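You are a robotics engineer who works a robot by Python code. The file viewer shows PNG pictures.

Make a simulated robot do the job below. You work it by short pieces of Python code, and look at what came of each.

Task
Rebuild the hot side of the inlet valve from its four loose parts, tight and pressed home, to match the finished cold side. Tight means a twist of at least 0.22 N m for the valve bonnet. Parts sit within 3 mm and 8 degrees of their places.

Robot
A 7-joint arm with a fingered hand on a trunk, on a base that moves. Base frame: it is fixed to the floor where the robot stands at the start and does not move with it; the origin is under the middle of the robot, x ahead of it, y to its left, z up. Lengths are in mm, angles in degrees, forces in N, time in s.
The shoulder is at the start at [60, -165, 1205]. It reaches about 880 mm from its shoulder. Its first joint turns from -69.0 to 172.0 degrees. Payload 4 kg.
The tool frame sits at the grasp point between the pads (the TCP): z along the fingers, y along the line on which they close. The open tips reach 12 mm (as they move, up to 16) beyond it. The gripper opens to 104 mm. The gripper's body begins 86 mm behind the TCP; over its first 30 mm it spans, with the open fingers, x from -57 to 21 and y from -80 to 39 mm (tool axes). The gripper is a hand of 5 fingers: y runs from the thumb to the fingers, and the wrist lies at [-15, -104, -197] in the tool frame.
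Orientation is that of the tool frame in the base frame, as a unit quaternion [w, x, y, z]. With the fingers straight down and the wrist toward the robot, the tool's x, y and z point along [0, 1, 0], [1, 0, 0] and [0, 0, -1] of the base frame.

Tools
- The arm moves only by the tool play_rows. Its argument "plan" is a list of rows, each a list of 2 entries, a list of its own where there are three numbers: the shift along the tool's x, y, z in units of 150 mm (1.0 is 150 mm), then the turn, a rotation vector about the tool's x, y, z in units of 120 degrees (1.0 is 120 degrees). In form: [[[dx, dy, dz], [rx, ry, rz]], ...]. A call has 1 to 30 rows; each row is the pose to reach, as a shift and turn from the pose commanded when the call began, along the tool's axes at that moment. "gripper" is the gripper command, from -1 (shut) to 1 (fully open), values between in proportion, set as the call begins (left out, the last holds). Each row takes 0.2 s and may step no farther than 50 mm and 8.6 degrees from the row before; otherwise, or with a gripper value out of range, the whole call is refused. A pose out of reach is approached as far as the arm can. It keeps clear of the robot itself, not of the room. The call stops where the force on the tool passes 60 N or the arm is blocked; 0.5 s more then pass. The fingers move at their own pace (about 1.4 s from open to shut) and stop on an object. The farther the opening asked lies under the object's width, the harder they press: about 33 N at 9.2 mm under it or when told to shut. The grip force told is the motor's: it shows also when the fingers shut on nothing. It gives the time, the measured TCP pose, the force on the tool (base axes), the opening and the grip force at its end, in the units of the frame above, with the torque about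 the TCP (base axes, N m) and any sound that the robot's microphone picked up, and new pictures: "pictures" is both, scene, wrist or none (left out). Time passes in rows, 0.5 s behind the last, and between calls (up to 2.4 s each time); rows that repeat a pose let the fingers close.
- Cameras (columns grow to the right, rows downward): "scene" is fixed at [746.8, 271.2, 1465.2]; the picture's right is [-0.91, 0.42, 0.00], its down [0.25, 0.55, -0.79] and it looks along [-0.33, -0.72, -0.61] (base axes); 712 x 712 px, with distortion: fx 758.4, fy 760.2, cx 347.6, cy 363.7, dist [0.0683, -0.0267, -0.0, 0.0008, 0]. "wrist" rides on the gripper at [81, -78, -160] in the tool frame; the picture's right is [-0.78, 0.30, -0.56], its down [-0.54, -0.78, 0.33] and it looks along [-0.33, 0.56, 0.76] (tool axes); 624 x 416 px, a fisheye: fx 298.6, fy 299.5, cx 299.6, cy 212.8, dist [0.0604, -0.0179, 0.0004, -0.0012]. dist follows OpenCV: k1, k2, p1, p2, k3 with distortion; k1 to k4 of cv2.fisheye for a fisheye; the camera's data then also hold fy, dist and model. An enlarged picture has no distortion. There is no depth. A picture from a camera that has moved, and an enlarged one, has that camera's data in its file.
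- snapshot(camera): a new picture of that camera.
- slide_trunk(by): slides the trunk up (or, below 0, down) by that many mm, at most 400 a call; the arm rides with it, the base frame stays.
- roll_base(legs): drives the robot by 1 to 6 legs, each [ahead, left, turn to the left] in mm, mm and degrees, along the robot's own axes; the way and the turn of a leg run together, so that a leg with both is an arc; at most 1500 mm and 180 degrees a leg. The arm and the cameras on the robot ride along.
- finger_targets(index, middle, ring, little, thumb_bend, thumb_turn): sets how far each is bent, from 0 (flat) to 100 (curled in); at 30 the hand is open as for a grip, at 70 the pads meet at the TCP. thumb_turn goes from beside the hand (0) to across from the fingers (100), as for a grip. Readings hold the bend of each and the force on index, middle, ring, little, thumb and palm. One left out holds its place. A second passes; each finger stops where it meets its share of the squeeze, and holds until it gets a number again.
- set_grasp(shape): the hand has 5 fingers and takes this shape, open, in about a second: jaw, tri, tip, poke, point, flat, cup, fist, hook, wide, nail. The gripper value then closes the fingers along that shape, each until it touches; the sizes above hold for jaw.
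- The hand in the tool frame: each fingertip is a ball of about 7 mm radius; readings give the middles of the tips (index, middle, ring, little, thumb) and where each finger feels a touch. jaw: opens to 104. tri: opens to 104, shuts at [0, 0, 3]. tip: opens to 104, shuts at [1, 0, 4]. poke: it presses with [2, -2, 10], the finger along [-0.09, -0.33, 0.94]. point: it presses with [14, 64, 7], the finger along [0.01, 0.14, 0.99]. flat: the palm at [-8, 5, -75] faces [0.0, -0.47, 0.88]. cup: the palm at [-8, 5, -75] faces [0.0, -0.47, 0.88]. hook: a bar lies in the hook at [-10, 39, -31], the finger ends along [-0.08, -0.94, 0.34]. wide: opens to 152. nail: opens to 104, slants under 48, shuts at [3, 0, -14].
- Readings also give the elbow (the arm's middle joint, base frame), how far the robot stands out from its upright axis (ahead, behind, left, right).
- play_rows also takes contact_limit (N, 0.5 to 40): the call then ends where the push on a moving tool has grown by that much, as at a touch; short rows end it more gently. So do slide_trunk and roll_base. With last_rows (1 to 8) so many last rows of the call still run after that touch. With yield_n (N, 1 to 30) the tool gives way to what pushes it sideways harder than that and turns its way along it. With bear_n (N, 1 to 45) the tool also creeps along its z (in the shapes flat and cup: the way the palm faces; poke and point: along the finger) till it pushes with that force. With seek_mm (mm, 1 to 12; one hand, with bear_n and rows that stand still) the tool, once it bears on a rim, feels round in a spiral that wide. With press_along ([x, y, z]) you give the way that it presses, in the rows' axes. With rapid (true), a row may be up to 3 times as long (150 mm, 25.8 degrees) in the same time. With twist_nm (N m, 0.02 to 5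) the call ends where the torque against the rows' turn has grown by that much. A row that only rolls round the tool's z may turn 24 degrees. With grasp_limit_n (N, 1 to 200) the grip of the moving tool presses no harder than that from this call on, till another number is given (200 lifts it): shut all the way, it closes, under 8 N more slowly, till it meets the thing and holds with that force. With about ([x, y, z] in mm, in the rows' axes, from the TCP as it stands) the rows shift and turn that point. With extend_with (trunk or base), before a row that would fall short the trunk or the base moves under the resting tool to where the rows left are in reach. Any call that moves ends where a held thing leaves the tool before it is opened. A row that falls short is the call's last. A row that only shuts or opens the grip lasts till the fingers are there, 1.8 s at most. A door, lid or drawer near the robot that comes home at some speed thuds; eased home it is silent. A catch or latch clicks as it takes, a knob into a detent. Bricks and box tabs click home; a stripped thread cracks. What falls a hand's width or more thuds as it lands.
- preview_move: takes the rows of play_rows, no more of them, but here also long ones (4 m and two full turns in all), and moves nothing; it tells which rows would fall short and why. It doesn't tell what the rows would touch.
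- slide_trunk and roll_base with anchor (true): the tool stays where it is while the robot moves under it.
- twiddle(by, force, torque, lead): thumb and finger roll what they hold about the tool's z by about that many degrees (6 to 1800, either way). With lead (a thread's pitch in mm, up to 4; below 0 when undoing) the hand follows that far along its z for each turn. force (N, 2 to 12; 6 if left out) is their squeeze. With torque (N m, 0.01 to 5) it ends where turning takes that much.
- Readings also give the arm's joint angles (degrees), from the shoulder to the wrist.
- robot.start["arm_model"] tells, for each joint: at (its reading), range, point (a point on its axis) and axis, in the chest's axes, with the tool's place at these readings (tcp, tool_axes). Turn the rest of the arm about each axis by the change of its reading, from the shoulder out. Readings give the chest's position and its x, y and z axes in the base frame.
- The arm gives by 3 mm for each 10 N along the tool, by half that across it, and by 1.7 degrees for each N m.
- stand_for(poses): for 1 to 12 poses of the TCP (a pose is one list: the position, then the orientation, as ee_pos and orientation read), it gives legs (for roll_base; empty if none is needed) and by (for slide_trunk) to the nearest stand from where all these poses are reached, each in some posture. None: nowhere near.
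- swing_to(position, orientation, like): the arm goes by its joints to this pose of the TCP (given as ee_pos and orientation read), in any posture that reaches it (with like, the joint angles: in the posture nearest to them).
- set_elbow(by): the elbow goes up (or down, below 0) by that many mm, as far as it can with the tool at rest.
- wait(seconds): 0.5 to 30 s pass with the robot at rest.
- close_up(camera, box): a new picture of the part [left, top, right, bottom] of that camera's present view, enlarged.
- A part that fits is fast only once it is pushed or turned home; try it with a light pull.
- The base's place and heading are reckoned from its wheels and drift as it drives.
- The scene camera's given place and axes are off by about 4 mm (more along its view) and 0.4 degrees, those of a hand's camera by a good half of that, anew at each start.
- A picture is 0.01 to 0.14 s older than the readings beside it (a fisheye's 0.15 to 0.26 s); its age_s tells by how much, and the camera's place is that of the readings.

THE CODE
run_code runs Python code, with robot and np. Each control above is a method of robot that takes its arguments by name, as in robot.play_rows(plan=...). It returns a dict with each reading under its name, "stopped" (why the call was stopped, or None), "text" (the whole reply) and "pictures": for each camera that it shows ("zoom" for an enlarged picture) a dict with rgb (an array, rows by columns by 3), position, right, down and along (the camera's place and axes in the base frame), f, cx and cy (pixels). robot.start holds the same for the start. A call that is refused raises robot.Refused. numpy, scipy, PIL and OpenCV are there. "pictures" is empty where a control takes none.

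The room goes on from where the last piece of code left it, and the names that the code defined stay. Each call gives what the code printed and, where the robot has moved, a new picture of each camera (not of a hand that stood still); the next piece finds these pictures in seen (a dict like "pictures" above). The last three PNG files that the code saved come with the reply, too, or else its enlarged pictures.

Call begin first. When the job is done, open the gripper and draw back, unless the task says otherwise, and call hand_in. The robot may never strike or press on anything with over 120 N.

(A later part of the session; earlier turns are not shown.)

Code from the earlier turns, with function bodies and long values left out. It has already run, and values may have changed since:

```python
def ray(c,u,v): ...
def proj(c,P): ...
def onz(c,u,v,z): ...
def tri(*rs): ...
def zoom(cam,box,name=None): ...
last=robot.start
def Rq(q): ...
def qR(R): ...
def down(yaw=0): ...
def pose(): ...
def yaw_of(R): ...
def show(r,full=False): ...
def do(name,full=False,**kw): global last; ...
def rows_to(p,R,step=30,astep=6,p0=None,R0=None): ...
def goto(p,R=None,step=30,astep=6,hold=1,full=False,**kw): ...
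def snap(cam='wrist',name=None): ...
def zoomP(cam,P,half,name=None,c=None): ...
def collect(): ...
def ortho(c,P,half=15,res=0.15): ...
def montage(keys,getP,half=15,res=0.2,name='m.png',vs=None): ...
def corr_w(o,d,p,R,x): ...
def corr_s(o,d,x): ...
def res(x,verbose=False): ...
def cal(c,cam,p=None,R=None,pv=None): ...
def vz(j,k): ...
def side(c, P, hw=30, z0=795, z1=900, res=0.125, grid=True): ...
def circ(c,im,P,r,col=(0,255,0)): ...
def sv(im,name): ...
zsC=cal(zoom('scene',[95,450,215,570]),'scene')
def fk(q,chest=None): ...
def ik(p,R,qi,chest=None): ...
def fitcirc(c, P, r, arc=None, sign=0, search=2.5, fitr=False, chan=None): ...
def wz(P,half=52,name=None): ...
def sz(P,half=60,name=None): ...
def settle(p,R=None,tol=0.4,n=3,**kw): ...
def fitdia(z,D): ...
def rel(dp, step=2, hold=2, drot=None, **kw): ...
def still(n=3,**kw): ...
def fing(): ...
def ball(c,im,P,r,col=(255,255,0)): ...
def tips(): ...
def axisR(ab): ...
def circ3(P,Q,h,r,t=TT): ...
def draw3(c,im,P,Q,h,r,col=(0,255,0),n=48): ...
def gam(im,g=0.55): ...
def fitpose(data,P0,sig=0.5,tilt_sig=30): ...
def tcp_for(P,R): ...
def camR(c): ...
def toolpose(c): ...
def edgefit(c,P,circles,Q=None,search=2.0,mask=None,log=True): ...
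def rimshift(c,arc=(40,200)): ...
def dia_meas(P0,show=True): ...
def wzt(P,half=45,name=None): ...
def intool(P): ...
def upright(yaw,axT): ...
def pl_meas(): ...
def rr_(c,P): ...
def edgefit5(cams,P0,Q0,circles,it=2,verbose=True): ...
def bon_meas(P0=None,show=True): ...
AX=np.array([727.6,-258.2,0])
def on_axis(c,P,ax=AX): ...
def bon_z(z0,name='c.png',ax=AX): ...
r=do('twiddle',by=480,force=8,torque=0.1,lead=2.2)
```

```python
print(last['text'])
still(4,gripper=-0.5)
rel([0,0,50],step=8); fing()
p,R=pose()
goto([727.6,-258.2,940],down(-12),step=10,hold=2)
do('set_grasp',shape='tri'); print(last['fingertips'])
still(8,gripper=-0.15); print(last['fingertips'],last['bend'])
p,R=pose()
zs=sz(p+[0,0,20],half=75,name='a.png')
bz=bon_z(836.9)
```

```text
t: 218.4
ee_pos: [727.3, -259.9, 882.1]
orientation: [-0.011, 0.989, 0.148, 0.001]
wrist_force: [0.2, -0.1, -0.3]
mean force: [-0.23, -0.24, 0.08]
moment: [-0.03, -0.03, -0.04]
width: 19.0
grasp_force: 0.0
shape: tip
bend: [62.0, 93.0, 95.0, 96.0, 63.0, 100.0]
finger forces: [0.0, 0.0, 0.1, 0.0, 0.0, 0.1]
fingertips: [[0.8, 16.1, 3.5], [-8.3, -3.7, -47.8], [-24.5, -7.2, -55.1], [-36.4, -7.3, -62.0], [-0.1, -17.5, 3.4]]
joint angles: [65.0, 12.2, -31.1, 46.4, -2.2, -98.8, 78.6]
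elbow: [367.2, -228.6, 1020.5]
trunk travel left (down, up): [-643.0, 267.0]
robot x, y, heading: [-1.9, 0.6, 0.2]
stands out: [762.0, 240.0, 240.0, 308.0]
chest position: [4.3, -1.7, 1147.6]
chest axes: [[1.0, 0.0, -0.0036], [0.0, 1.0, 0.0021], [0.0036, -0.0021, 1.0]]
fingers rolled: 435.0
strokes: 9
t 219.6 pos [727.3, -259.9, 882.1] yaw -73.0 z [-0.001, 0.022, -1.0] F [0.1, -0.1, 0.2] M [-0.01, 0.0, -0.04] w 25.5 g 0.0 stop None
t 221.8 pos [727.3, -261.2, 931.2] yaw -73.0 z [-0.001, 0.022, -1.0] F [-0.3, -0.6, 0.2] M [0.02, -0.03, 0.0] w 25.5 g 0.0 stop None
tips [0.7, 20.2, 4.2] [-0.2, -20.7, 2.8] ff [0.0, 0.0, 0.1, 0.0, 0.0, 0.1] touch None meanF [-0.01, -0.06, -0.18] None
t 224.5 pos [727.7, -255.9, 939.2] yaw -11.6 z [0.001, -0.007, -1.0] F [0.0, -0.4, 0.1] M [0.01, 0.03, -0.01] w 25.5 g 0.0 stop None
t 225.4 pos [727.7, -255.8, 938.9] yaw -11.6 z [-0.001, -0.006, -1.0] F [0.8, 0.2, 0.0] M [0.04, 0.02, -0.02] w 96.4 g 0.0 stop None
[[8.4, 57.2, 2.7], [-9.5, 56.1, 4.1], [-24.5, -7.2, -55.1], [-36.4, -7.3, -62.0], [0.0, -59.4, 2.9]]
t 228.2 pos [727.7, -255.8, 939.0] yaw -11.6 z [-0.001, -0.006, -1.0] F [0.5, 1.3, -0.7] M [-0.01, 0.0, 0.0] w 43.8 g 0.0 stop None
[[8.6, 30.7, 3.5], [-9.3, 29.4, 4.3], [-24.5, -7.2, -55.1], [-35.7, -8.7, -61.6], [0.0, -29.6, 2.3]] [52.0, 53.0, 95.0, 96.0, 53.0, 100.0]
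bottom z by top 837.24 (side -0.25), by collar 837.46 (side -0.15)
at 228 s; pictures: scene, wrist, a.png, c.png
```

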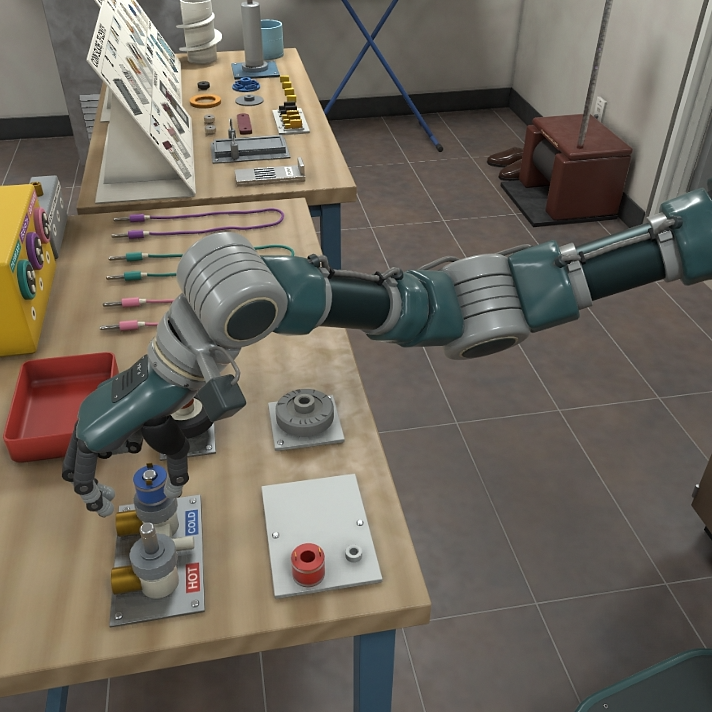

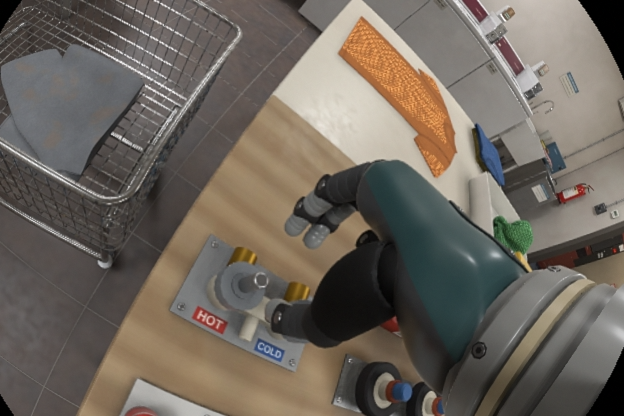

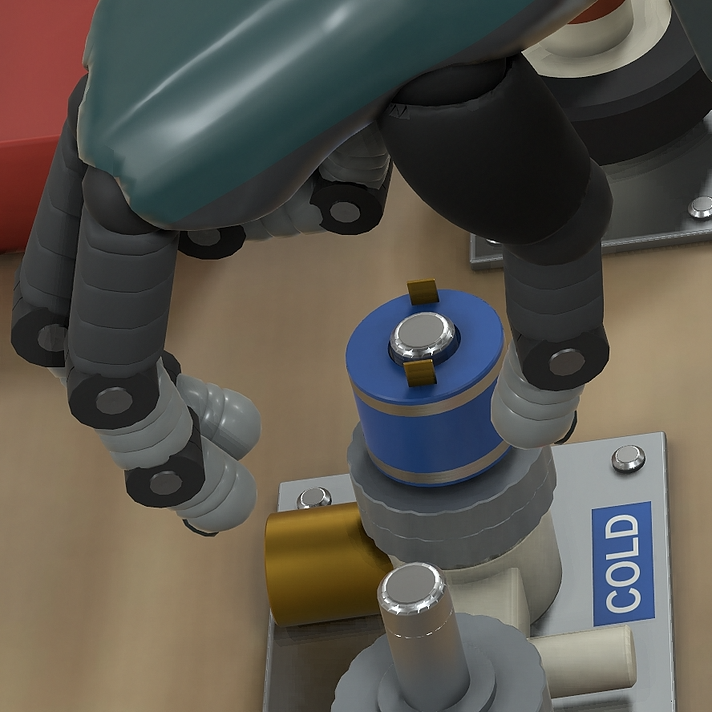

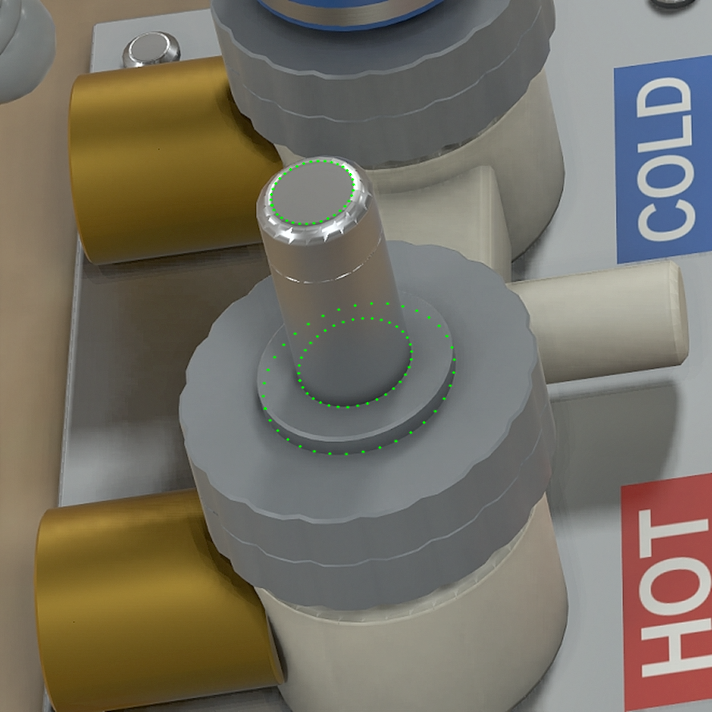

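```python
do('set_elbow',by=45); print(last['joint angles'],last['elbow'])
goto([727.6,-258.2,925],down(0),step=10,hold=3,gripper=0.1); print(last['fingertips'])
goto([727.6,-258.2,900],down(0),step=6,hold=3,contact_limit=3)
def bon_tool(z0):
    P=np.array([727.6,-258.2,z0+53.4]); z=wzt(P,half=45); Pw=edgefit(z,P,[(0,4.9,(0,360),0)],search=3); t=intool(Pw); 
    im=z['rgb'].copy(); circ(z,im,Pw,4.9); sv(im,'a.png'); print('tube top in tool',t); return t
t=bon_tool(837.35)
p,R=pose()
rel(R.apply([t[0],t[1]-0.5,0])+[0,0,-25],step=4,hold=2,contact_limit=3)
p,R=pose()
rel([0,0,853.5-p[2]],step=3,hold=3,contact_limit=3); fing(); print(last['joint angles'])
zs=sz([727.6,-258.2,865],half=70,name='b.png'); z=wzt([727.6,-258.2,860],half=70,name='c.png')
for yw in (35,-35): print(robot.preview_move(plan=rows_to(pose()[0],down(yw)))['text'].split('\n')[0])
```

```text
t 229.3 pos [727.3, -255.7, 939.0] yaw -11.6 z [0.001, -0.007, -1.0] F [0.3, 0.6, -0.3] M [0.03, 0.01, 0.06] w 43.8 g 0.0 stop None
[67.0, 35.4, -48.2, 69.9, 40.4, -77.1, 33.6] [328.1, -350.0, 1050.5]
t 230.4 pos [727.0, -260.3, 926.3] yaw -0.1 z [-0.006, 0.0, -1.0] F [-0.2, 0.4, 0.0] M [-0.01, -0.04, 0.01] w 56.2 g 0.1 stop None
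[[9.2, 35.1, 4.0], [-9.0, 36.2, 3.4], [-24.5, -7.2, -55.1], [-35.7, -8.7, -61.6], [0.2, -36.0, 3.1]]
t 232.2 pos [728.5, -256.7, 899.8] yaw -0.2 z [0.0, 0.0, -1.0] F [-1.0, 0.1, 0.2] M [0.02, 0.0, 0.0] w 56.2 g 0.0 stop None
tube top in tool [-1.11 -0.39  9.05]
t 234.2 pos [727.0, -257.7, 874.2] yaw -0.2 z [0.0, 0.0, -1.0] F [-0.2, 0.0, 0.8] M [-0.02, -0.01, 0.01] w 56.2 g 0.1 stop None
t 236.4 pos [727.3, -258.9, 853.7] yaw -0.2 z [0.0, 0.0, -1.0] F [0.1, 0.6, 1.0] M [0.01, 0.03, 0.02] w 56.2 g 0.1 stop None
tips [9.2, 35.1, 4.0] [0.2, -36.0, 3.1] ff [0.0, 0.0, 0.0, 0.0, 0.0, 0.0] touch None meanF [0.0, 0.17, 0.14] None
[59.0, 35.4, -47.0, 65.3, 45.2, -63.9, 19.7]
every row is in reach
every row is in reach
at 236 s; pictures: scene, wrist, a.png, b.png, c.png
```

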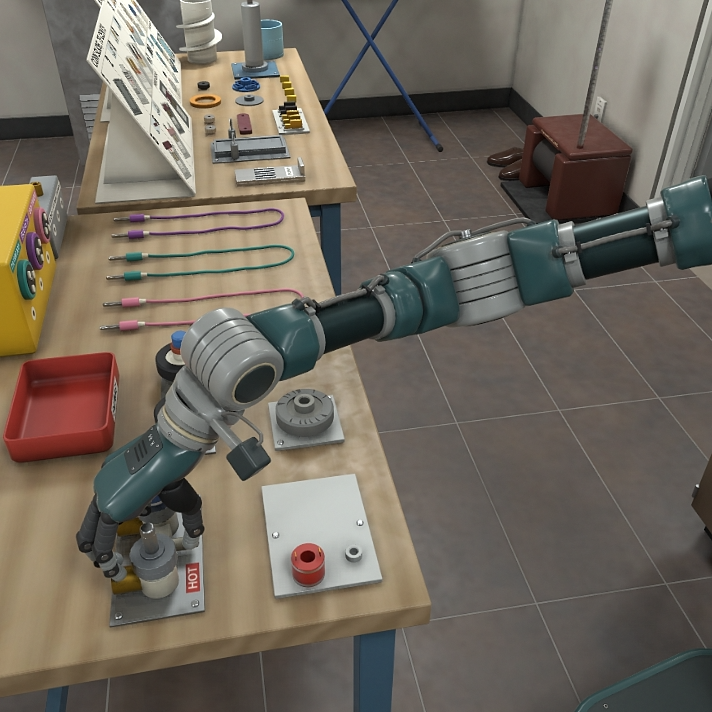

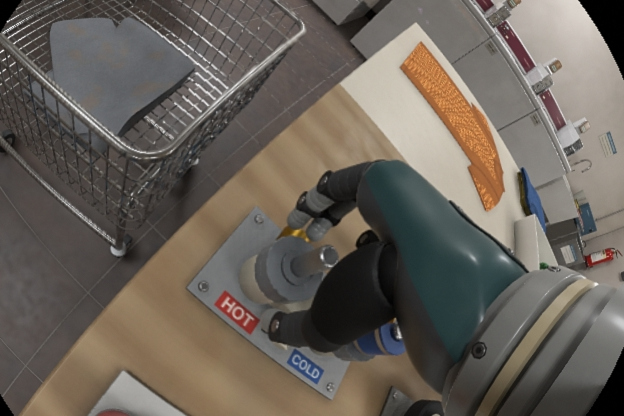

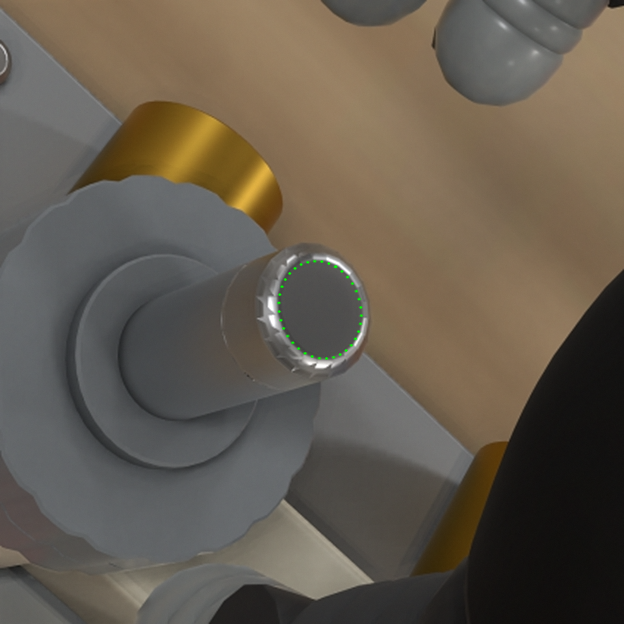

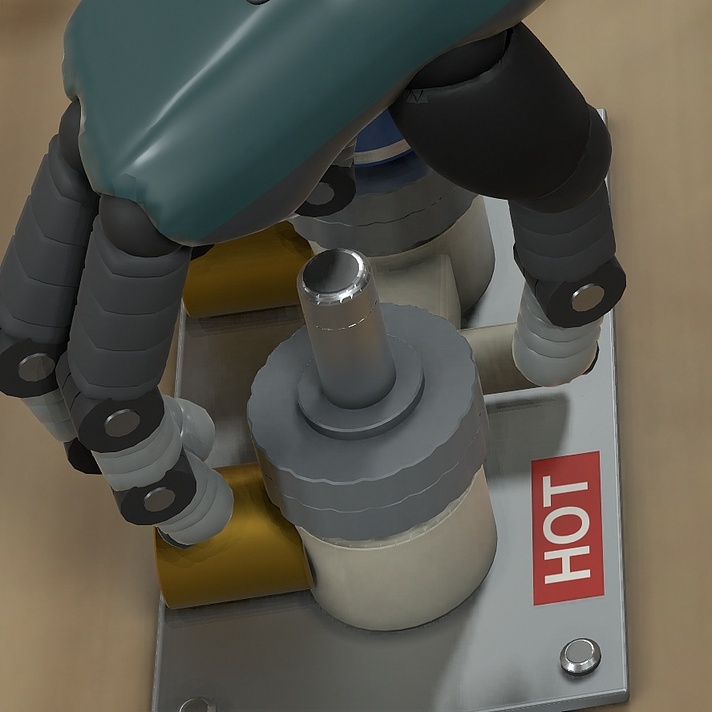

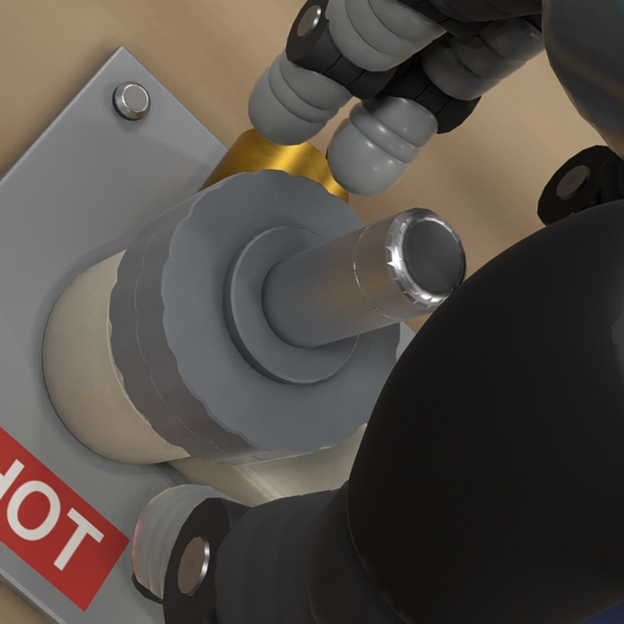

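```python
def roll(deg,per=2.5,dz=0,hold=0,**kw):
    n=max(1,int(np.ceil(abs(deg)/per))); assert n+hold<=30
    rows=[[[0,0,dz*i/n/150],[0,0,deg*i/n/120]] for i in range(1,n+1)]; rows+=[rows[-1]]*hold
    return do('play_rows',plan=rows,**kw)
def ff(): print('ff',last['finger forces'],'meanF',last.get('mean force'),'touch',last.get('touch'),[l for l in last['text'].split('\n') if 'sound' in l or 'heard' in l or 'crack' in l or 'click' in l])
roll(-28,per=4,hold=2,contact_limit=3); ff()
still(6,gripper=-1,grasp_limit_n=12); ff(); print(last['fingertips'])
roll(55,per=2.5,dz=0.3,hold=2,twist_nm=0.15); ff()
print(last['text'])
bz=bon_z(837.0)
```

```text
t 239.0 pos [727.8, -258.9, 854.0] yaw 27.8 z [0.008, 0.002, -1.0] F [0.4, 0.7, 0.2] M [-0.02, 0.0, 0.01] w 56.2 g 0.1 stop None
ff [0.0, 0.0, 0.0, 0.0, 0.0, 0.0] meanF [-0.27, 0.19, 0.01] touch None []
t 241.2 pos [728.0, -258.7, 853.6] yaw 27.8 z [0.008, 0.002, -1.0] F [0.7, 0.9, 0.1] M [-0.02, 0.0, -0.01] w 36.1 g 12.1 stop None
ff [5.7, 5.7, 0.0, 0.0, 10.5, 0.0] meanF [0.36, 0.26, -0.05] touch [[7.9, 19.5, 3.7], [-7.6, 21.0, 3.9], None, None, [-1.1, -21.1, 2.5]] []
[[8.7, 24.5, 3.8], [-7.5, 24.7, 3.2], [-25.0, -6.5, -64.0], [-35.8, -7.4, -70.0], [-0.2, -27.2, 3.0]]
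t 246.1 pos [728.6, -259.7, 852.9] yaw -26.8 z [0.003, 0.007, -1.0] F [2.9, 1.2, 0.8] M [-0.03, -0.03, 0.03] w 36.8 g 11.7 stop None
ff [6.2, 6.3, 0.1, 0.0, 10.1, 0.1] meanF [2.57, 2.1, -0.05] touch [[7.8, 20.1, 4.8], [-7.1, 21.6, 3.3], None, None, [-1.3, -20.6, 3.2]] []
t: 246.1
ee_pos: [728.6, -259.7, 852.9]
orientation: [-0.002, 0.852, 0.524, 0.003]
wrist_force: [2.9, 1.2, 0.8]
mean force: [2.57, 2.1, -0.05]
moment: [-0.03, -0.03, 0.03]
width: 36.8
grasp_force: 11.7
shape: tri
bend: [56.0, 56.0, 100.0, 100.0, 55.0, 100.0]
finger forces: [6.2, 6.3, 0.1, 0.0, 10.1, 0.1]
fingertips: [[8.7, 24.5, 3.8], [-8.6, 26.5, 4.2], [-24.4, -4.5, -66.1], [-37.5, -4.4, -70.9], [0.4, -26.0, 2.6]]
touch: [[7.8, 20.1, 4.8], [-7.1, 21.6, 3.3], -, -, [-1.3, -20.6, 3.2]]
joint angles: [60.0, 31.8, -49.5, 66.6, 28.8, -74.9, 51.5]
elbow: [324.8, -332.2, 1013.3]
joints allow a turn about the tool's z of: [60.0, -80.0]
trunk travel left (down, up): [-643.0, 267.0]
robot x, y, heading: [-1.9, 0.6, 0.2]
stands out: [783.0, 240.0, 240.0, 412.0]
chest position: [4.6, -2.9, 1149.3]
chest axes: [[1.0, 0.0, -0.0039], [0.0, 1.0, 0.0025], [0.0039, -0.0025, 1.0]]
bottom z by top 837.09 (side 0.42), by collar 837.19 (side -0.17)
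at 246 s; pictures: scene, wrist, c.png
```

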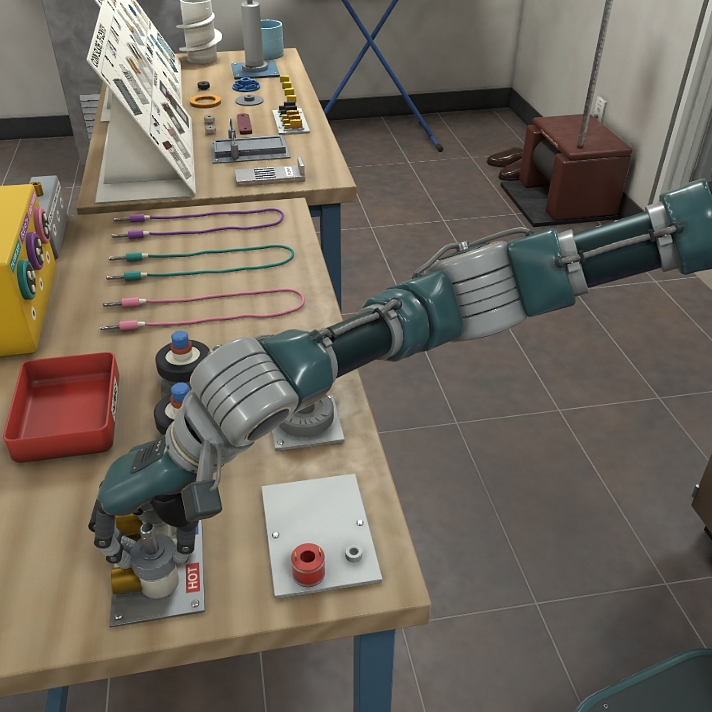

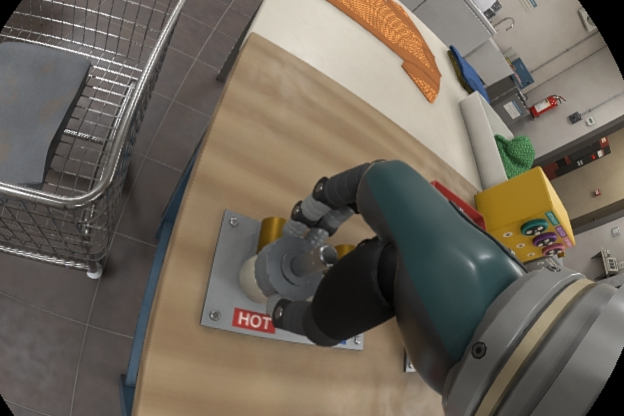

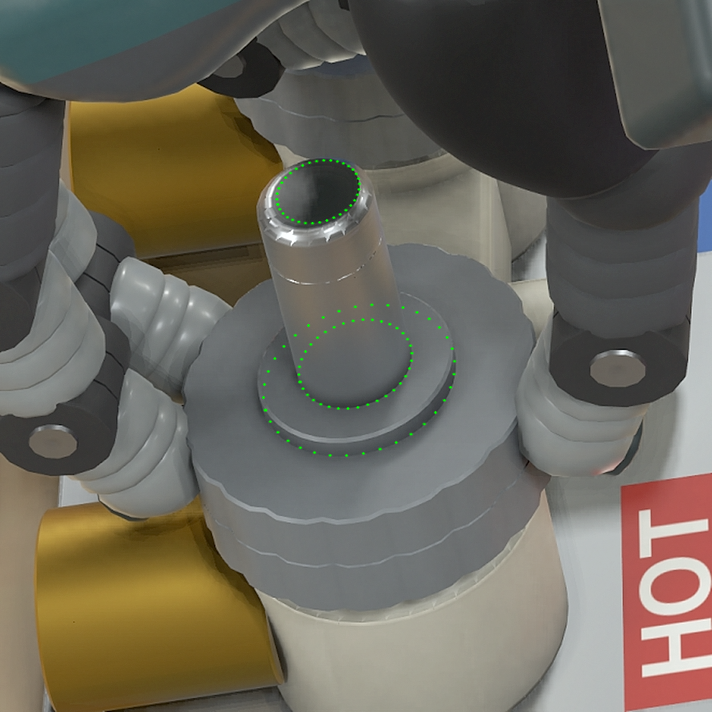

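```python
def stroke(tw=0.15,per=2.0,f=12):
    still(3,gripper=0.1)
    yw=yaw_of(pose()[1])
    roll(yw-28,per=4,hold=1,contact_limit=4)
    if last['stopped']: return 'blocked'
    still(5,gripper=-1,grasp_limit_n=f)
    roll(55,per=per,dz=0.3,hold=2,twist_nm=tw); ff()
    return last['stopped']
for i in range(4):
    s_=stroke(); bz=bon_z(bz-0.3); print(last['joint angles'],last['elbow'])
    if s_: break
```

```text
t 248.2 pos [726.5, -257.2, 854.3] yaw -26.8 z [0.001, 0.006, -1.0] F [0.3, 0.3, -0.3] M [-0.03, 0.01, 0.05] w 56.5 g 0.1 stop None
t 251.5 pos [726.5, -258.7, 853.9] yaw 27.6 z [0.004, 0.002, -1.0] F [-0.1, -0.6, 0.1] M [0.0, 0.02, -0.02] w 56.5 g 0.1 stop None
t 253.6 pos [727.8, -258.2, 854.0] yaw 27.6 z [0.004, 0.002, -1.0] F [1.5, 2.4, 0.2] M [-0.01, 0.03, 0.04] w 36.7 g 10.2 stop None
t 259.8 pos [728.5, -258.4, 853.0] yaw -27.2 z [0.002, 0.001, -1.0] F [3.7, 3.5, 0.1] M [-0.03, -0.03, 0.02] w 35.0 g 11.6 stop None
ff [6.4, 7.0, 0.1, 0.0, 11.3, 0.0] meanF [4.17, 2.39, -0.05] touch [[6.4, 19.5, 3.9], [-7.6, 21.6, 5.1], None, None, [0.0, -21.4, 3.7]] []
bottom z by top 836.28 (side 0.42), by collar 836.89 (side -0.17)
[60.5, 31.9, -50.5, 66.4, 29.2, -74.9, 52.0] [325.6, -330.5, 1013.7]
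t 262.2 pos [728.5, -258.2, 853.2] yaw -27.1 z [-0.0, 0.004, -1.0] F [-0.3, -0.6, -0.1] M [-0.01, 0.0, 0.0] w 57.3 g 0.0 stop None
t 265.5 pos [726.2, -259.1, 853.3] yaw 28.0 z [0.007, 0.008, -1.0] F [0.1, -0.5, 0.7] M [0.01, 0.0, 0.01] w 57.3 g 0.1 stop None
t 267.8 pos [726.5, -258.8, 853.0] yaw 27.9 z [0.004, 0.007, -1.0] F [1.5, 1.7, -0.5] M [0.0, -0.05, -0.05] w 35.6 g 12.4 stop None
t 273.9 pos [726.9, -258.9, 853.5] yaw -26.9 z [0.004, 0.0, -1.0] F [2.8, 1.0, 0.8] M [-0.03, -0.04, 0.05] w 34.7 g 11.9 stop None
ff [8.2, 6.0, 0.1, 0.0, 10.6, 0.1] meanF [3.21, 1.05, 0.7] touch [[8.4, 21.2, 3.4], [-6.8, 22.2, 3.9], None, None, [0.3, -20.5, 3.2]] []
bottom z by top 836.45 (side 0.45), by collar 836.58 (side -0.16)
[60.2, 31.9, -50.2, 66.7, 28.8, -74.8, 51.8] [324.7, -330.4, 1011.5]
t 275.7 pos [727.1, -260.6, 852.3] yaw -26.8 z [0.006, 0.001, -1.0] F [-0.8, -0.6, 1.0] M [0.0, 0.03, 0.02] w 58.1 g 0.0 stop None
t 278.9 pos [727.2, -260.3, 852.5] yaw 27.6 z [0.002, 0.003, -1.0] F [0.9, 0.0, 0.1] M [-0.01, 0.0, -0.01] w 58.2 g 0.1 stop None
t 281.4 pos [727.8, -258.1, 853.1] yaw 27.5 z [0.004, 0.002, -1.0] F [2.0, 1.8, -0.7] M [-0.01, -0.03, 0.04] w 36.0 g 11.9 stop None
t 287.6 pos [728.3, -258.1, 853.0] yaw -27.6 z [0.003, 0.002, -1.0] F [3.3, 0.7, -0.7] M [0.04, -0.05, 0.06] w 35.5 g 11.9 stop None
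ff [7.7, 5.1, 0.1, 0.0, 9.3, 0.1] meanF [3.59, 1.39, 0.48] touch [[6.8, 20.9, 4.2], [-7.4, 21.3, 4.1], None, None, [1.5, -21.6, 3.5]] []
bottom z by top 836.08 (side 0.47), by collar 836.27 (side -0.15)
[61.2, 32.3, -52.3, 66.1, 30.0, -74.5, 53.1] [325.5, -334.2, 1017.8]
t 289.4 pos [727.4, -258.2, 853.1] yaw -27.5 z [-0.004, 0.002, -1.0] F [0.1, 0.5, 0.3] M [-0.04, -0.02, -0.02] w 57.0 g 0.1 stop None
t 292.8 pos [727.9, -258.4, 853.0] yaw 28.2 z [0.001, 0.002, -1.0] F [-0.9, 0.1, 0.2] M [-0.02, 0.0, 0.01] w 57.0 g 0.1 stop None
t 294.9 pos [728.3, -258.4, 852.8] yaw 28.2 z [0.004, 0.002, -1.0] F [0.4, -0.5, -0.1] M [0.04, 0.01, 0.0] w 37.1 g 12.0 stop None
t 301.0 pos [727.8, -258.3, 851.4] yaw -27.0 z [0.007, 0.004, -1.0] F [0.8, -0.4, -0.4] M [-0.04, -0.03, 0.05] w 36.1 g 11.7 stop None
ff [6.8, 6.9, 0.0, 0.0, 11.0, 0.0] meanF [2.8, -0.53, -0.16] touch [[7.9, 21.5, 3.5], [-6.1, 20.4, 3.9], None, None, [1.2, -20.1, 3.2]] []
bottom z by top 835.78 (side 0.43), by collar 835.50 (side -0.28)
[61.1, 32.6, -52.2, 66.7, 30.3, -74.1, 52.7] [323.3, -332.3, 1017.7]
at 301 s; pictures: scene, wrist, c.png
```

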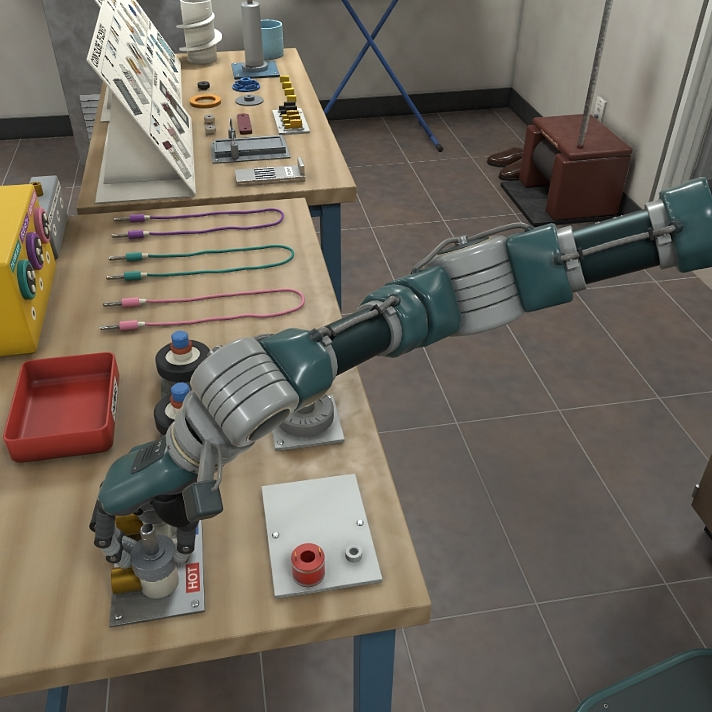

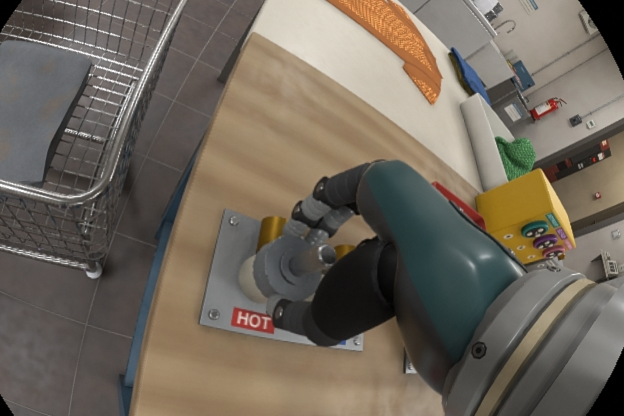

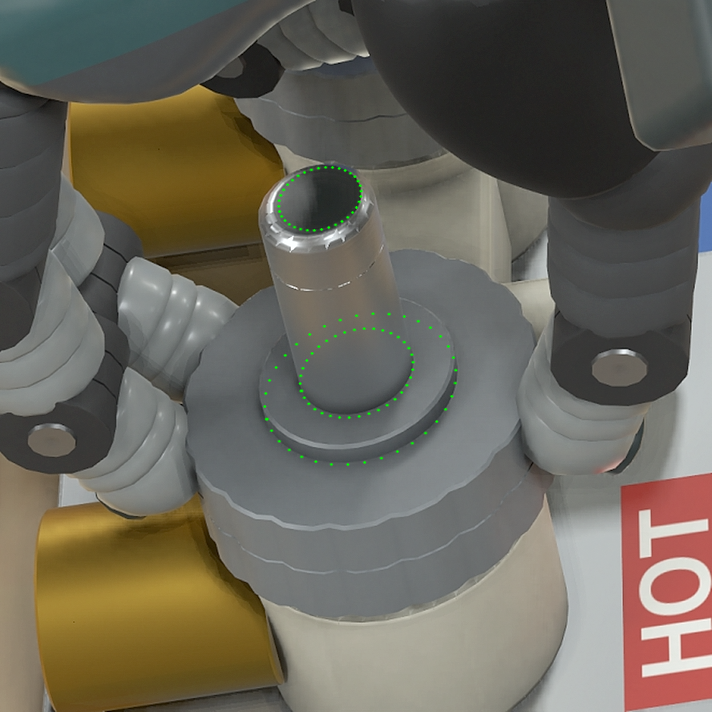

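```python
bz=835.9
for i in range(4):
    s_=stroke(); bz=bon_z(bz-0.3)
    if s_: break
print(last['text'])
```

```text
t 302.9 pos [727.5, -258.0, 851.6] yaw -26.9 z [0.006, 0.006, -1.0] F [-0.4, -0.2, 0.3] M [-0.01, 0.04, 0.0] w 56.5 g 0.1 stop None
t 306.1 pos [727.8, -258.0, 851.1] yaw 28.4 z [0.003, 0.01, -1.0] F [0.1, -0.7, -0.1] M [-0.01, -0.03, 0.03] w 56.5 g 0.0 stop None
t 308.4 pos [727.9, -258.2, 851.1] yaw 28.2 z [0.004, 0.007, -1.0] F [0.4, 1.3, -0.3] M [-0.01, 0.0, 0.0] w 36.7 g 12.1 stop None
t 314.5 pos [727.0, -258.3, 852.6] yaw -26.8 z [0.007, 0.007, -1.0] F [3.3, 2.3, -0.7] M [-0.02, -0.03, 0.01] w 36.7 g 11.6 stop None
ff [6.4, 6.4, 0.0, 0.1, 10.1, 0.1] meanF [3.5, 1.47, -0.29] touch [[8.0, 20.8, 4.4], [-8.2, 20.2, 4.9], None, None, [-1.3, -21.0, 3.0]] []
bottom z by top 835.32 (side 0.47), by collar 835.68 (side -0.16)
t 316.9 pos [726.7, -258.2, 852.7] yaw -26.8 z [0.001, 0.006, -1.0] F [0.2, -0.1, 0.1] M [0.0, 0.0, 0.01] w 56.2 g 0.1 stop None
t 320.2 pos [726.8, -258.7, 852.9] yaw 27.9 z [0.002, 0.008, -1.0] F [0.6, -0.6, 0.1] M [-0.02, -0.01, 0.0] w 56.2 g 0.1 stop None
t 322.3 pos [727.0, -258.4, 852.9] yaw 27.7 z [0.004, 0.007, -1.0] F [1.8, 1.6, 0.3] M [-0.02, -0.02, -0.01] w 36.0 g 12.0 stop None
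t 328.4 pos [727.4, -258.2, 852.5] yaw -27.0 z [0.007, 0.007, -1.0] F [2.6, 0.3, 0.6] M [-0.01, -0.05, 0.05] w 36.6 g 12.2 stop None
ff [6.5, 6.8, 0.1, 0.0, 10.6, 0.0] meanF [3.84, 1.18, 0.13] touch [[7.4, 20.1, 4.4], [-7.8, 20.9, 3.9], None, None, [0.0, -20.7, 3.4]] []
bottom z by top 835.15 (side 0.46), by collar 835.39 (side -0.17)
t 330.2 pos [726.6, -258.3, 852.7] yaw -26.9 z [0.009, 0.005, -1.0] F [0.5, 0.1, 0.4] M [-0.02, 0.0, 0.03] w 56.5 g 0.1 stop None
t 333.4 pos [728.1, -257.9, 852.8] yaw 27.9 z [0.005, 0.001, -1.0] F [0.0, 0.1, 1.1] M [0.0, 0.0, 0.0] w 56.7 g 0.1 stop None
t 335.4 pos [728.4, -257.4, 852.7] yaw 27.9 z [0.008, 0.002, -1.0] F [2.2, 1.0, 0.8] M [0.0, 0.0, 0.01] w 35.3 g 8.4 stop None
t 341.5 pos [728.4, -258.8, 850.9] yaw -26.9 z [0.003, 0.007, -1.0] F [3.3, 0.2, -0.1] M [-0.01, -0.05, 0.03] w 33.9 g 11.5 stop None
ff [8.0, 7.9, 0.0, 0.0, 11.1, 0.1] meanF [3.24, 0.8, 0.16] touch [[6.9, 20.1, 4.0], [-6.9, 21.7, 5.2], None, None, [0.7, -21.1, 3.2]] []
bottom z by top 834.67 (side 0.46), by collar 834.57 (side -0.29)
t 343.5 pos [727.7, -258.6, 851.0] yaw -27.2 z [-0.001, 0.006, -1.0] F [0.3, 0.5, -0.3] M [-0.01, -0.02, -0.01] w 57.1 g 0.0 stop None
t 346.7 pos [727.6, -258.7, 850.7] yaw 28.0 z [0.007, 0.008, -1.0] F [-0.3, 0.1, -0.1] M [0.0, 0.06, -0.01] w 57.1 g 0.0 stop None
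t 348.7 pos [727.6, -258.8, 850.3] yaw 28.0 z [0.007, 0.008, -1.0] F [0.5, -0.7, 0.2] M [0.01, -0.02, 0.02] w 37.8 g 11.6 stop None
t 354.8 pos [727.6, -259.1, 850.5] yaw -26.9 z [0.009, 0.001, -1.0] F [2.7, 0.6, 0.0] M [-0.03, -0.02, 0.02] w 35.9 g 12.6 stop None
ff [7.3, 6.1, 0.1, 0.0, 10.1, 0.0] meanF [3.18, 0.72, 0.38] touch [[7.6, 22.2, 4.0], [-6.8, 21.5, 3.5], None, None, [0.9, -21.2, 3.5]] []
bottom z by top 834.46 (side 0.49), by collar 834.29 (side -0.29)
t: 354.8
ee_pos: [727.6, -259.1, 850.5]
orientation: [0.002, 0.852, 0.523, 0.004]
wrist_force: [2.7, 0.6, 0.0]
mean force: [3.18, 0.72, 0.38]
moment: [-0.03, -0.02, 0.02]
width: 35.9
grasp_force: 12.6
shape: tri
bend: [56.0, 56.0, 100.0, 100.0, 56.0, 100.0]
finger forces: [7.3, 6.1, 0.1, 0.0, 10.1, 0.0]
fingertips: [[8.8, 25.0, 4.6], [-8.8, 24.6, 3.9], [-24.7, -4.5, -65.2], [-37.0, -5.3, -70.6], [0.9, -25.8, 2.8]]
touch: [[7.6, 22.2, 4.0], [-6.8, 21.5, 3.5], -, -, [0.9, -21.2, 3.5]]
joint angles: [63.1, 33.9, -57.3, 66.6, 32.9, -72.7, 55.2]
elbow: [323.4, -340.7, 1030.4]
joints allow a turn about the tool's z of: [60.0, -80.0]
trunk travel left (down, up): [-645.0, 265.0]
robot x, y, heading: [-1.9, 0.6, 0.2]
stands out: [782.0, 240.0, 240.0, 421.0]
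chest position: [4.2, -3.3, 1150.1]
chest axes: [[1.0, 0.0001, -0.0039], [-0.0001, 1.0, 0.0026], [0.0039, -0.0026, 1.0]]
at 355 s; pictures: scene, wrist, c.png
```

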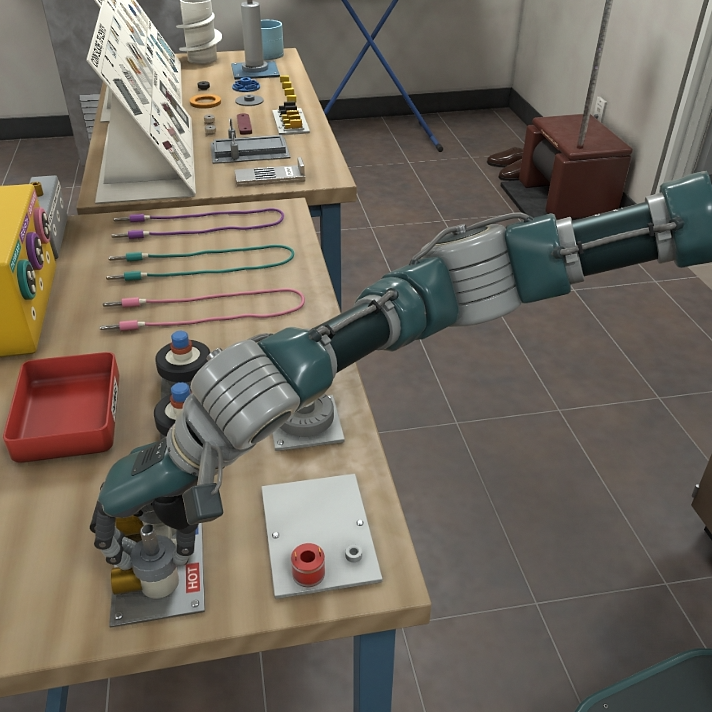

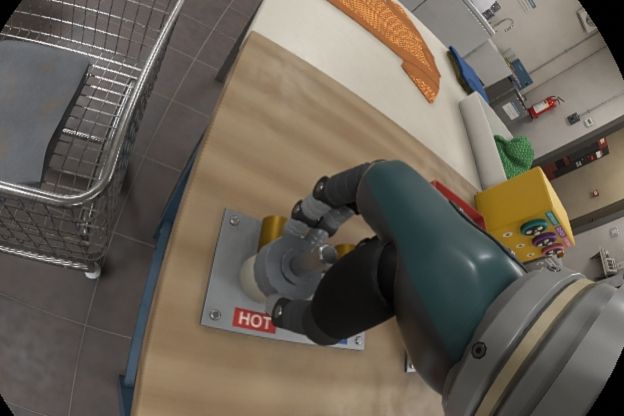

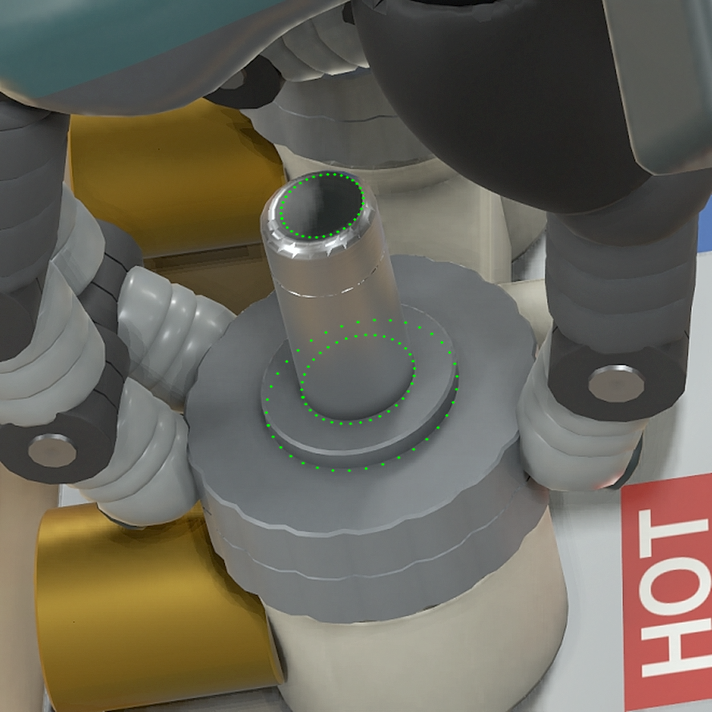

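```python
CX=np.array([710.36,-329.73,0])
Ts=edgefit(zsC,np.array([CX[0],CX[1],835.]),[(53.4,4.9,(0,360),0)],search=3.0); print('cold by top',on_axis(zsC,Ts+[0,0,53.4],CX)[0]-53.4)
bz=834.7
for i in range(3):
    s_=stroke(); bz=bon_z(bz-0.3)
    if s_: break
print(last['text'])
```

```text
cold by top 835.6503944525119
t 356.7 pos [726.1, -258.1, 851.6] yaw -26.9 z [0.006, 0.001, -1.0] F [1.0, 0.5, 0.4] M [0.02, -0.04, -0.01] w 58.1 g 0.0 stop None
t 359.9 pos [727.6, -259.2, 851.1] yaw 28.2 z [0.003, 0.005, -1.0] F [0.5, 0.4, 0.2] M [0.01, 0.0, -0.01] w 58.1 g 0.1 stop None
t 362.0 pos [727.7, -259.0, 850.8] yaw 28.0 z [0.005, 0.004, -1.0] F [1.6, 1.0, -0.2] M [0.01, -0.03, 0.04] w 35.5 g 11.8 stop None
t 369.7 pos [728.3, -259.5, 850.5] yaw -19.5 z [0.009, 0.004, -1.0] F [2.8, 0.0, 0.7] M [-0.03, -0.06, 0.22] w 34.7 g 12.0 stop stopped in row 25: the torque grew by the amount asked; the commanded pose is now the measured one
ff [6.5, 7.0, 0.1, 0.1, 10.8, 0.0] meanF None touch [[8.4, 20.5, 3.9], [-7.2, 20.5, 5.7], None, None, [1.4, -22.5, 2.8]] []
bottom z by top 834.97 (side 0.04), by collar 834.61 (side -0.18)
t: 369.7
ee_pos: [728.3, -259.5, 850.5]
orientation: [0.001, 0.816, 0.577, 0.005]
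wrist_force: [2.8, 0.0, 0.7]
moment: [-0.03, -0.06, 0.22]
width: 34.7
grasp_force: 12.0
shape: tri
bend: [56.0, 56.0, 100.0, 100.0, 55.0, 100.0]
finger forces: [6.5, 7.0, 0.1, 0.1, 10.8, 0.0]
fingertips: [[8.9, 25.2, 4.4], [-7.7, 24.9, 5.3], [-24.9, -4.8, -65.0], [-37.4, -6.2, -70.1], [0.0, -27.2, 3.4]]
touch: [[8.4, 20.5, 3.9], [-7.2, 20.5, 5.7], -, -, [1.4, -22.5, 2.8]]
joint angles: [63.1, 35.8, -57.7, 67.2, 37.3, -68.1, 47.6]
elbow: [321.2, -350.5, 1030.8]
joints allow a turn about the tool's z of: [70.0, -70.0]
trunk travel left (down, up): [-645.0, 265.0]
robot x, y, heading: [-1.9, 0.6, 0.2]
stands out: [785.0, 240.0, 240.0, 431.0]
chest position: [5.3, -3.2, 1150.3]
chest axes: [[1.0, 0.0, -0.0038], [0.0, 1.0, 0.0027], [0.0038, -0.0027, 1.0]]
stopped in row 25: the torque grew by the amount asked; the commanded pose is now the measured one
at 370 s; pictures: scene, wrist, c.png
```

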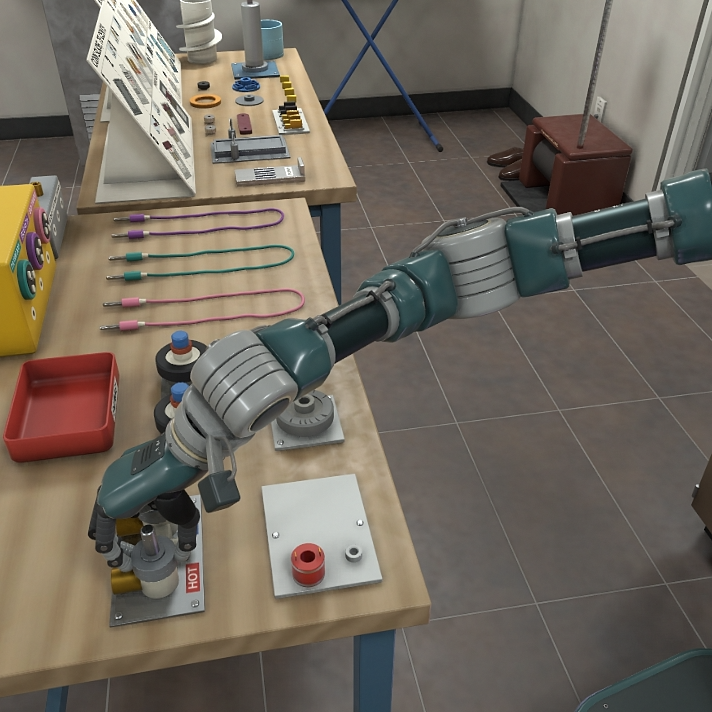

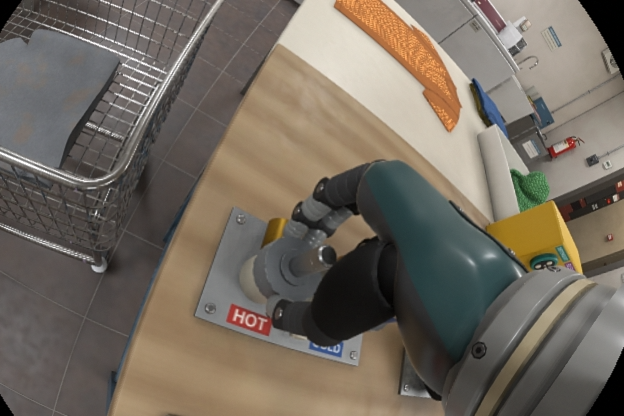

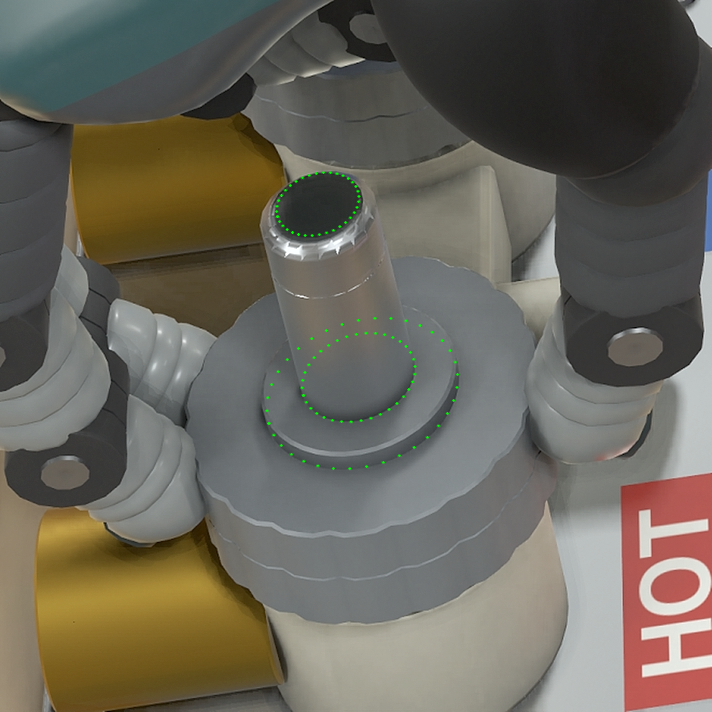

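```python
def mz(n=5):
    global last
    v=[]
    for i in range(n):
        last=robot.wait(seconds=0.5); v.append(last['moment'][2])
    print('Mz',v,'mean %.3f'%np.mean(v),'yaw %.1f'%yaw_of(pose()[1]),last['grasp_force'],last['finger forces']); return np.mean(v)
m=mz()
for i in range(5):
    if m>=0.285: break
    roll(1.0,per=0.5,hold=1); ff(); m=mz(4)
```

```text
Mz [0.18, 0.2, 0.21, 0.19, 0.22] mean 0.200 yaw -19.5 12.3 [6.3, 7.1, 0.1, 0.0, 10.8, 0.0]
t 373.0 pos [728.3, -259.6, 850.4] yaw -20.1 z [0.009, 0.004, -1.0] F [2.7, 0.1, 0.5] M [-0.04, -0.04, 0.23] w 35.2 g 11.3 stop None
ff [6.9, 7.0, 0.0, 0.0, 11.2, 0.0] meanF None touch [[8.3, 19.1, 3.9], [-7.3, 20.5, 6.0], None, None, [1.7, -21.5, 3.5]] []
Mz [0.2, 0.18, 0.15, 0.14] mean 0.168 yaw -20.1 12.6 [6.8, 7.1, 0.1, 0.0, 10.6, 0.0]
t 375.7 pos [728.5, -259.2, 850.3] yaw -21.0 z [0.011, 0.002, -1.0] F [3.0, -0.1, -0.2] M [-0.04, -0.09, 0.19] w 35.9 g 11.8 stop None
ff [6.2, 7.5, 0.1, 0.0, 10.6, 0.0] meanF None touch [[8.6, 20.2, 4.4], [-6.5, 19.4, 6.2], None, None, [0.7, -21.9, 2.9]] []
Mz [0.15, 0.14, 0.14, 0.15] mean 0.145 yaw -20.9 12.2 [6.1, 7.5, 0.0, 0.0, 10.7, 0.0]
t 378.6 pos [727.9, -257.4, 851.1] yaw -22.2 z [0.011, 0.005, -1.0] F [2.2, -1.3, 0.7] M [-0.01, -0.07, 0.18] w 34.9 g 11.4 stop None
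ff [6.0, 7.3, 0.1, 0.0, 10.5, 0.1] meanF None touch [[7.9, 19.7, 4.0], [-7.6, 20.7, 6.0], None, None, [0.3, -22.0, 2.9]] []
Mz [0.19, 0.2, 0.22, 0.18] mean 0.198 yaw -22.2 11.9 [6.1, 7.2, 0.0, 0.0, 10.6, 0.1]
t 381.3 pos [727.9, -257.4, 851.1] yaw -23.0 z [0.013, 0.006, -1.0] F [3.4, -1.6, 0.1] M [-0.03, -0.09, 0.22] w 35.3 g 11.9 stop None
ff [6.1, 7.4, 0.1, 0.0, 10.5, 0.0] meanF None touch [[7.5, 19.6, 4.1], [-7.5, 21.5, 6.3], None, None, [0.5, -22.1, 2.8]] []
Mz [0.17, 0.21, 0.23, 0.2] mean 0.203 yaw -22.8 12.7 [6.4, 7.4, 0.0, 0.0, 10.9, 0.0]
t 384.0 pos [727.9, -257.4, 851.1] yaw -23.9 z [0.01, -0.001, -1.0] F [3.8, 0.3, 0.2] M [-0.07, -0.07, 0.22] w 35.4 g 12.0 stop None
ff [6.4, 6.9, 0.0, 0.0, 10.7, 0.0] meanF None touch [[8.5, 20.1, 3.5], [-6.7, 21.6, 6.2], None, None, [0.5, -22.2, 2.7]] []
Mz [0.2, 0.23, 0.24, 0.25] mean 0.230 yaw -23.9 11.5 [6.4, 6.9, 0.1, 0.0, 10.7, 0.0]
at 386 s; pictures: scene, wrist
```

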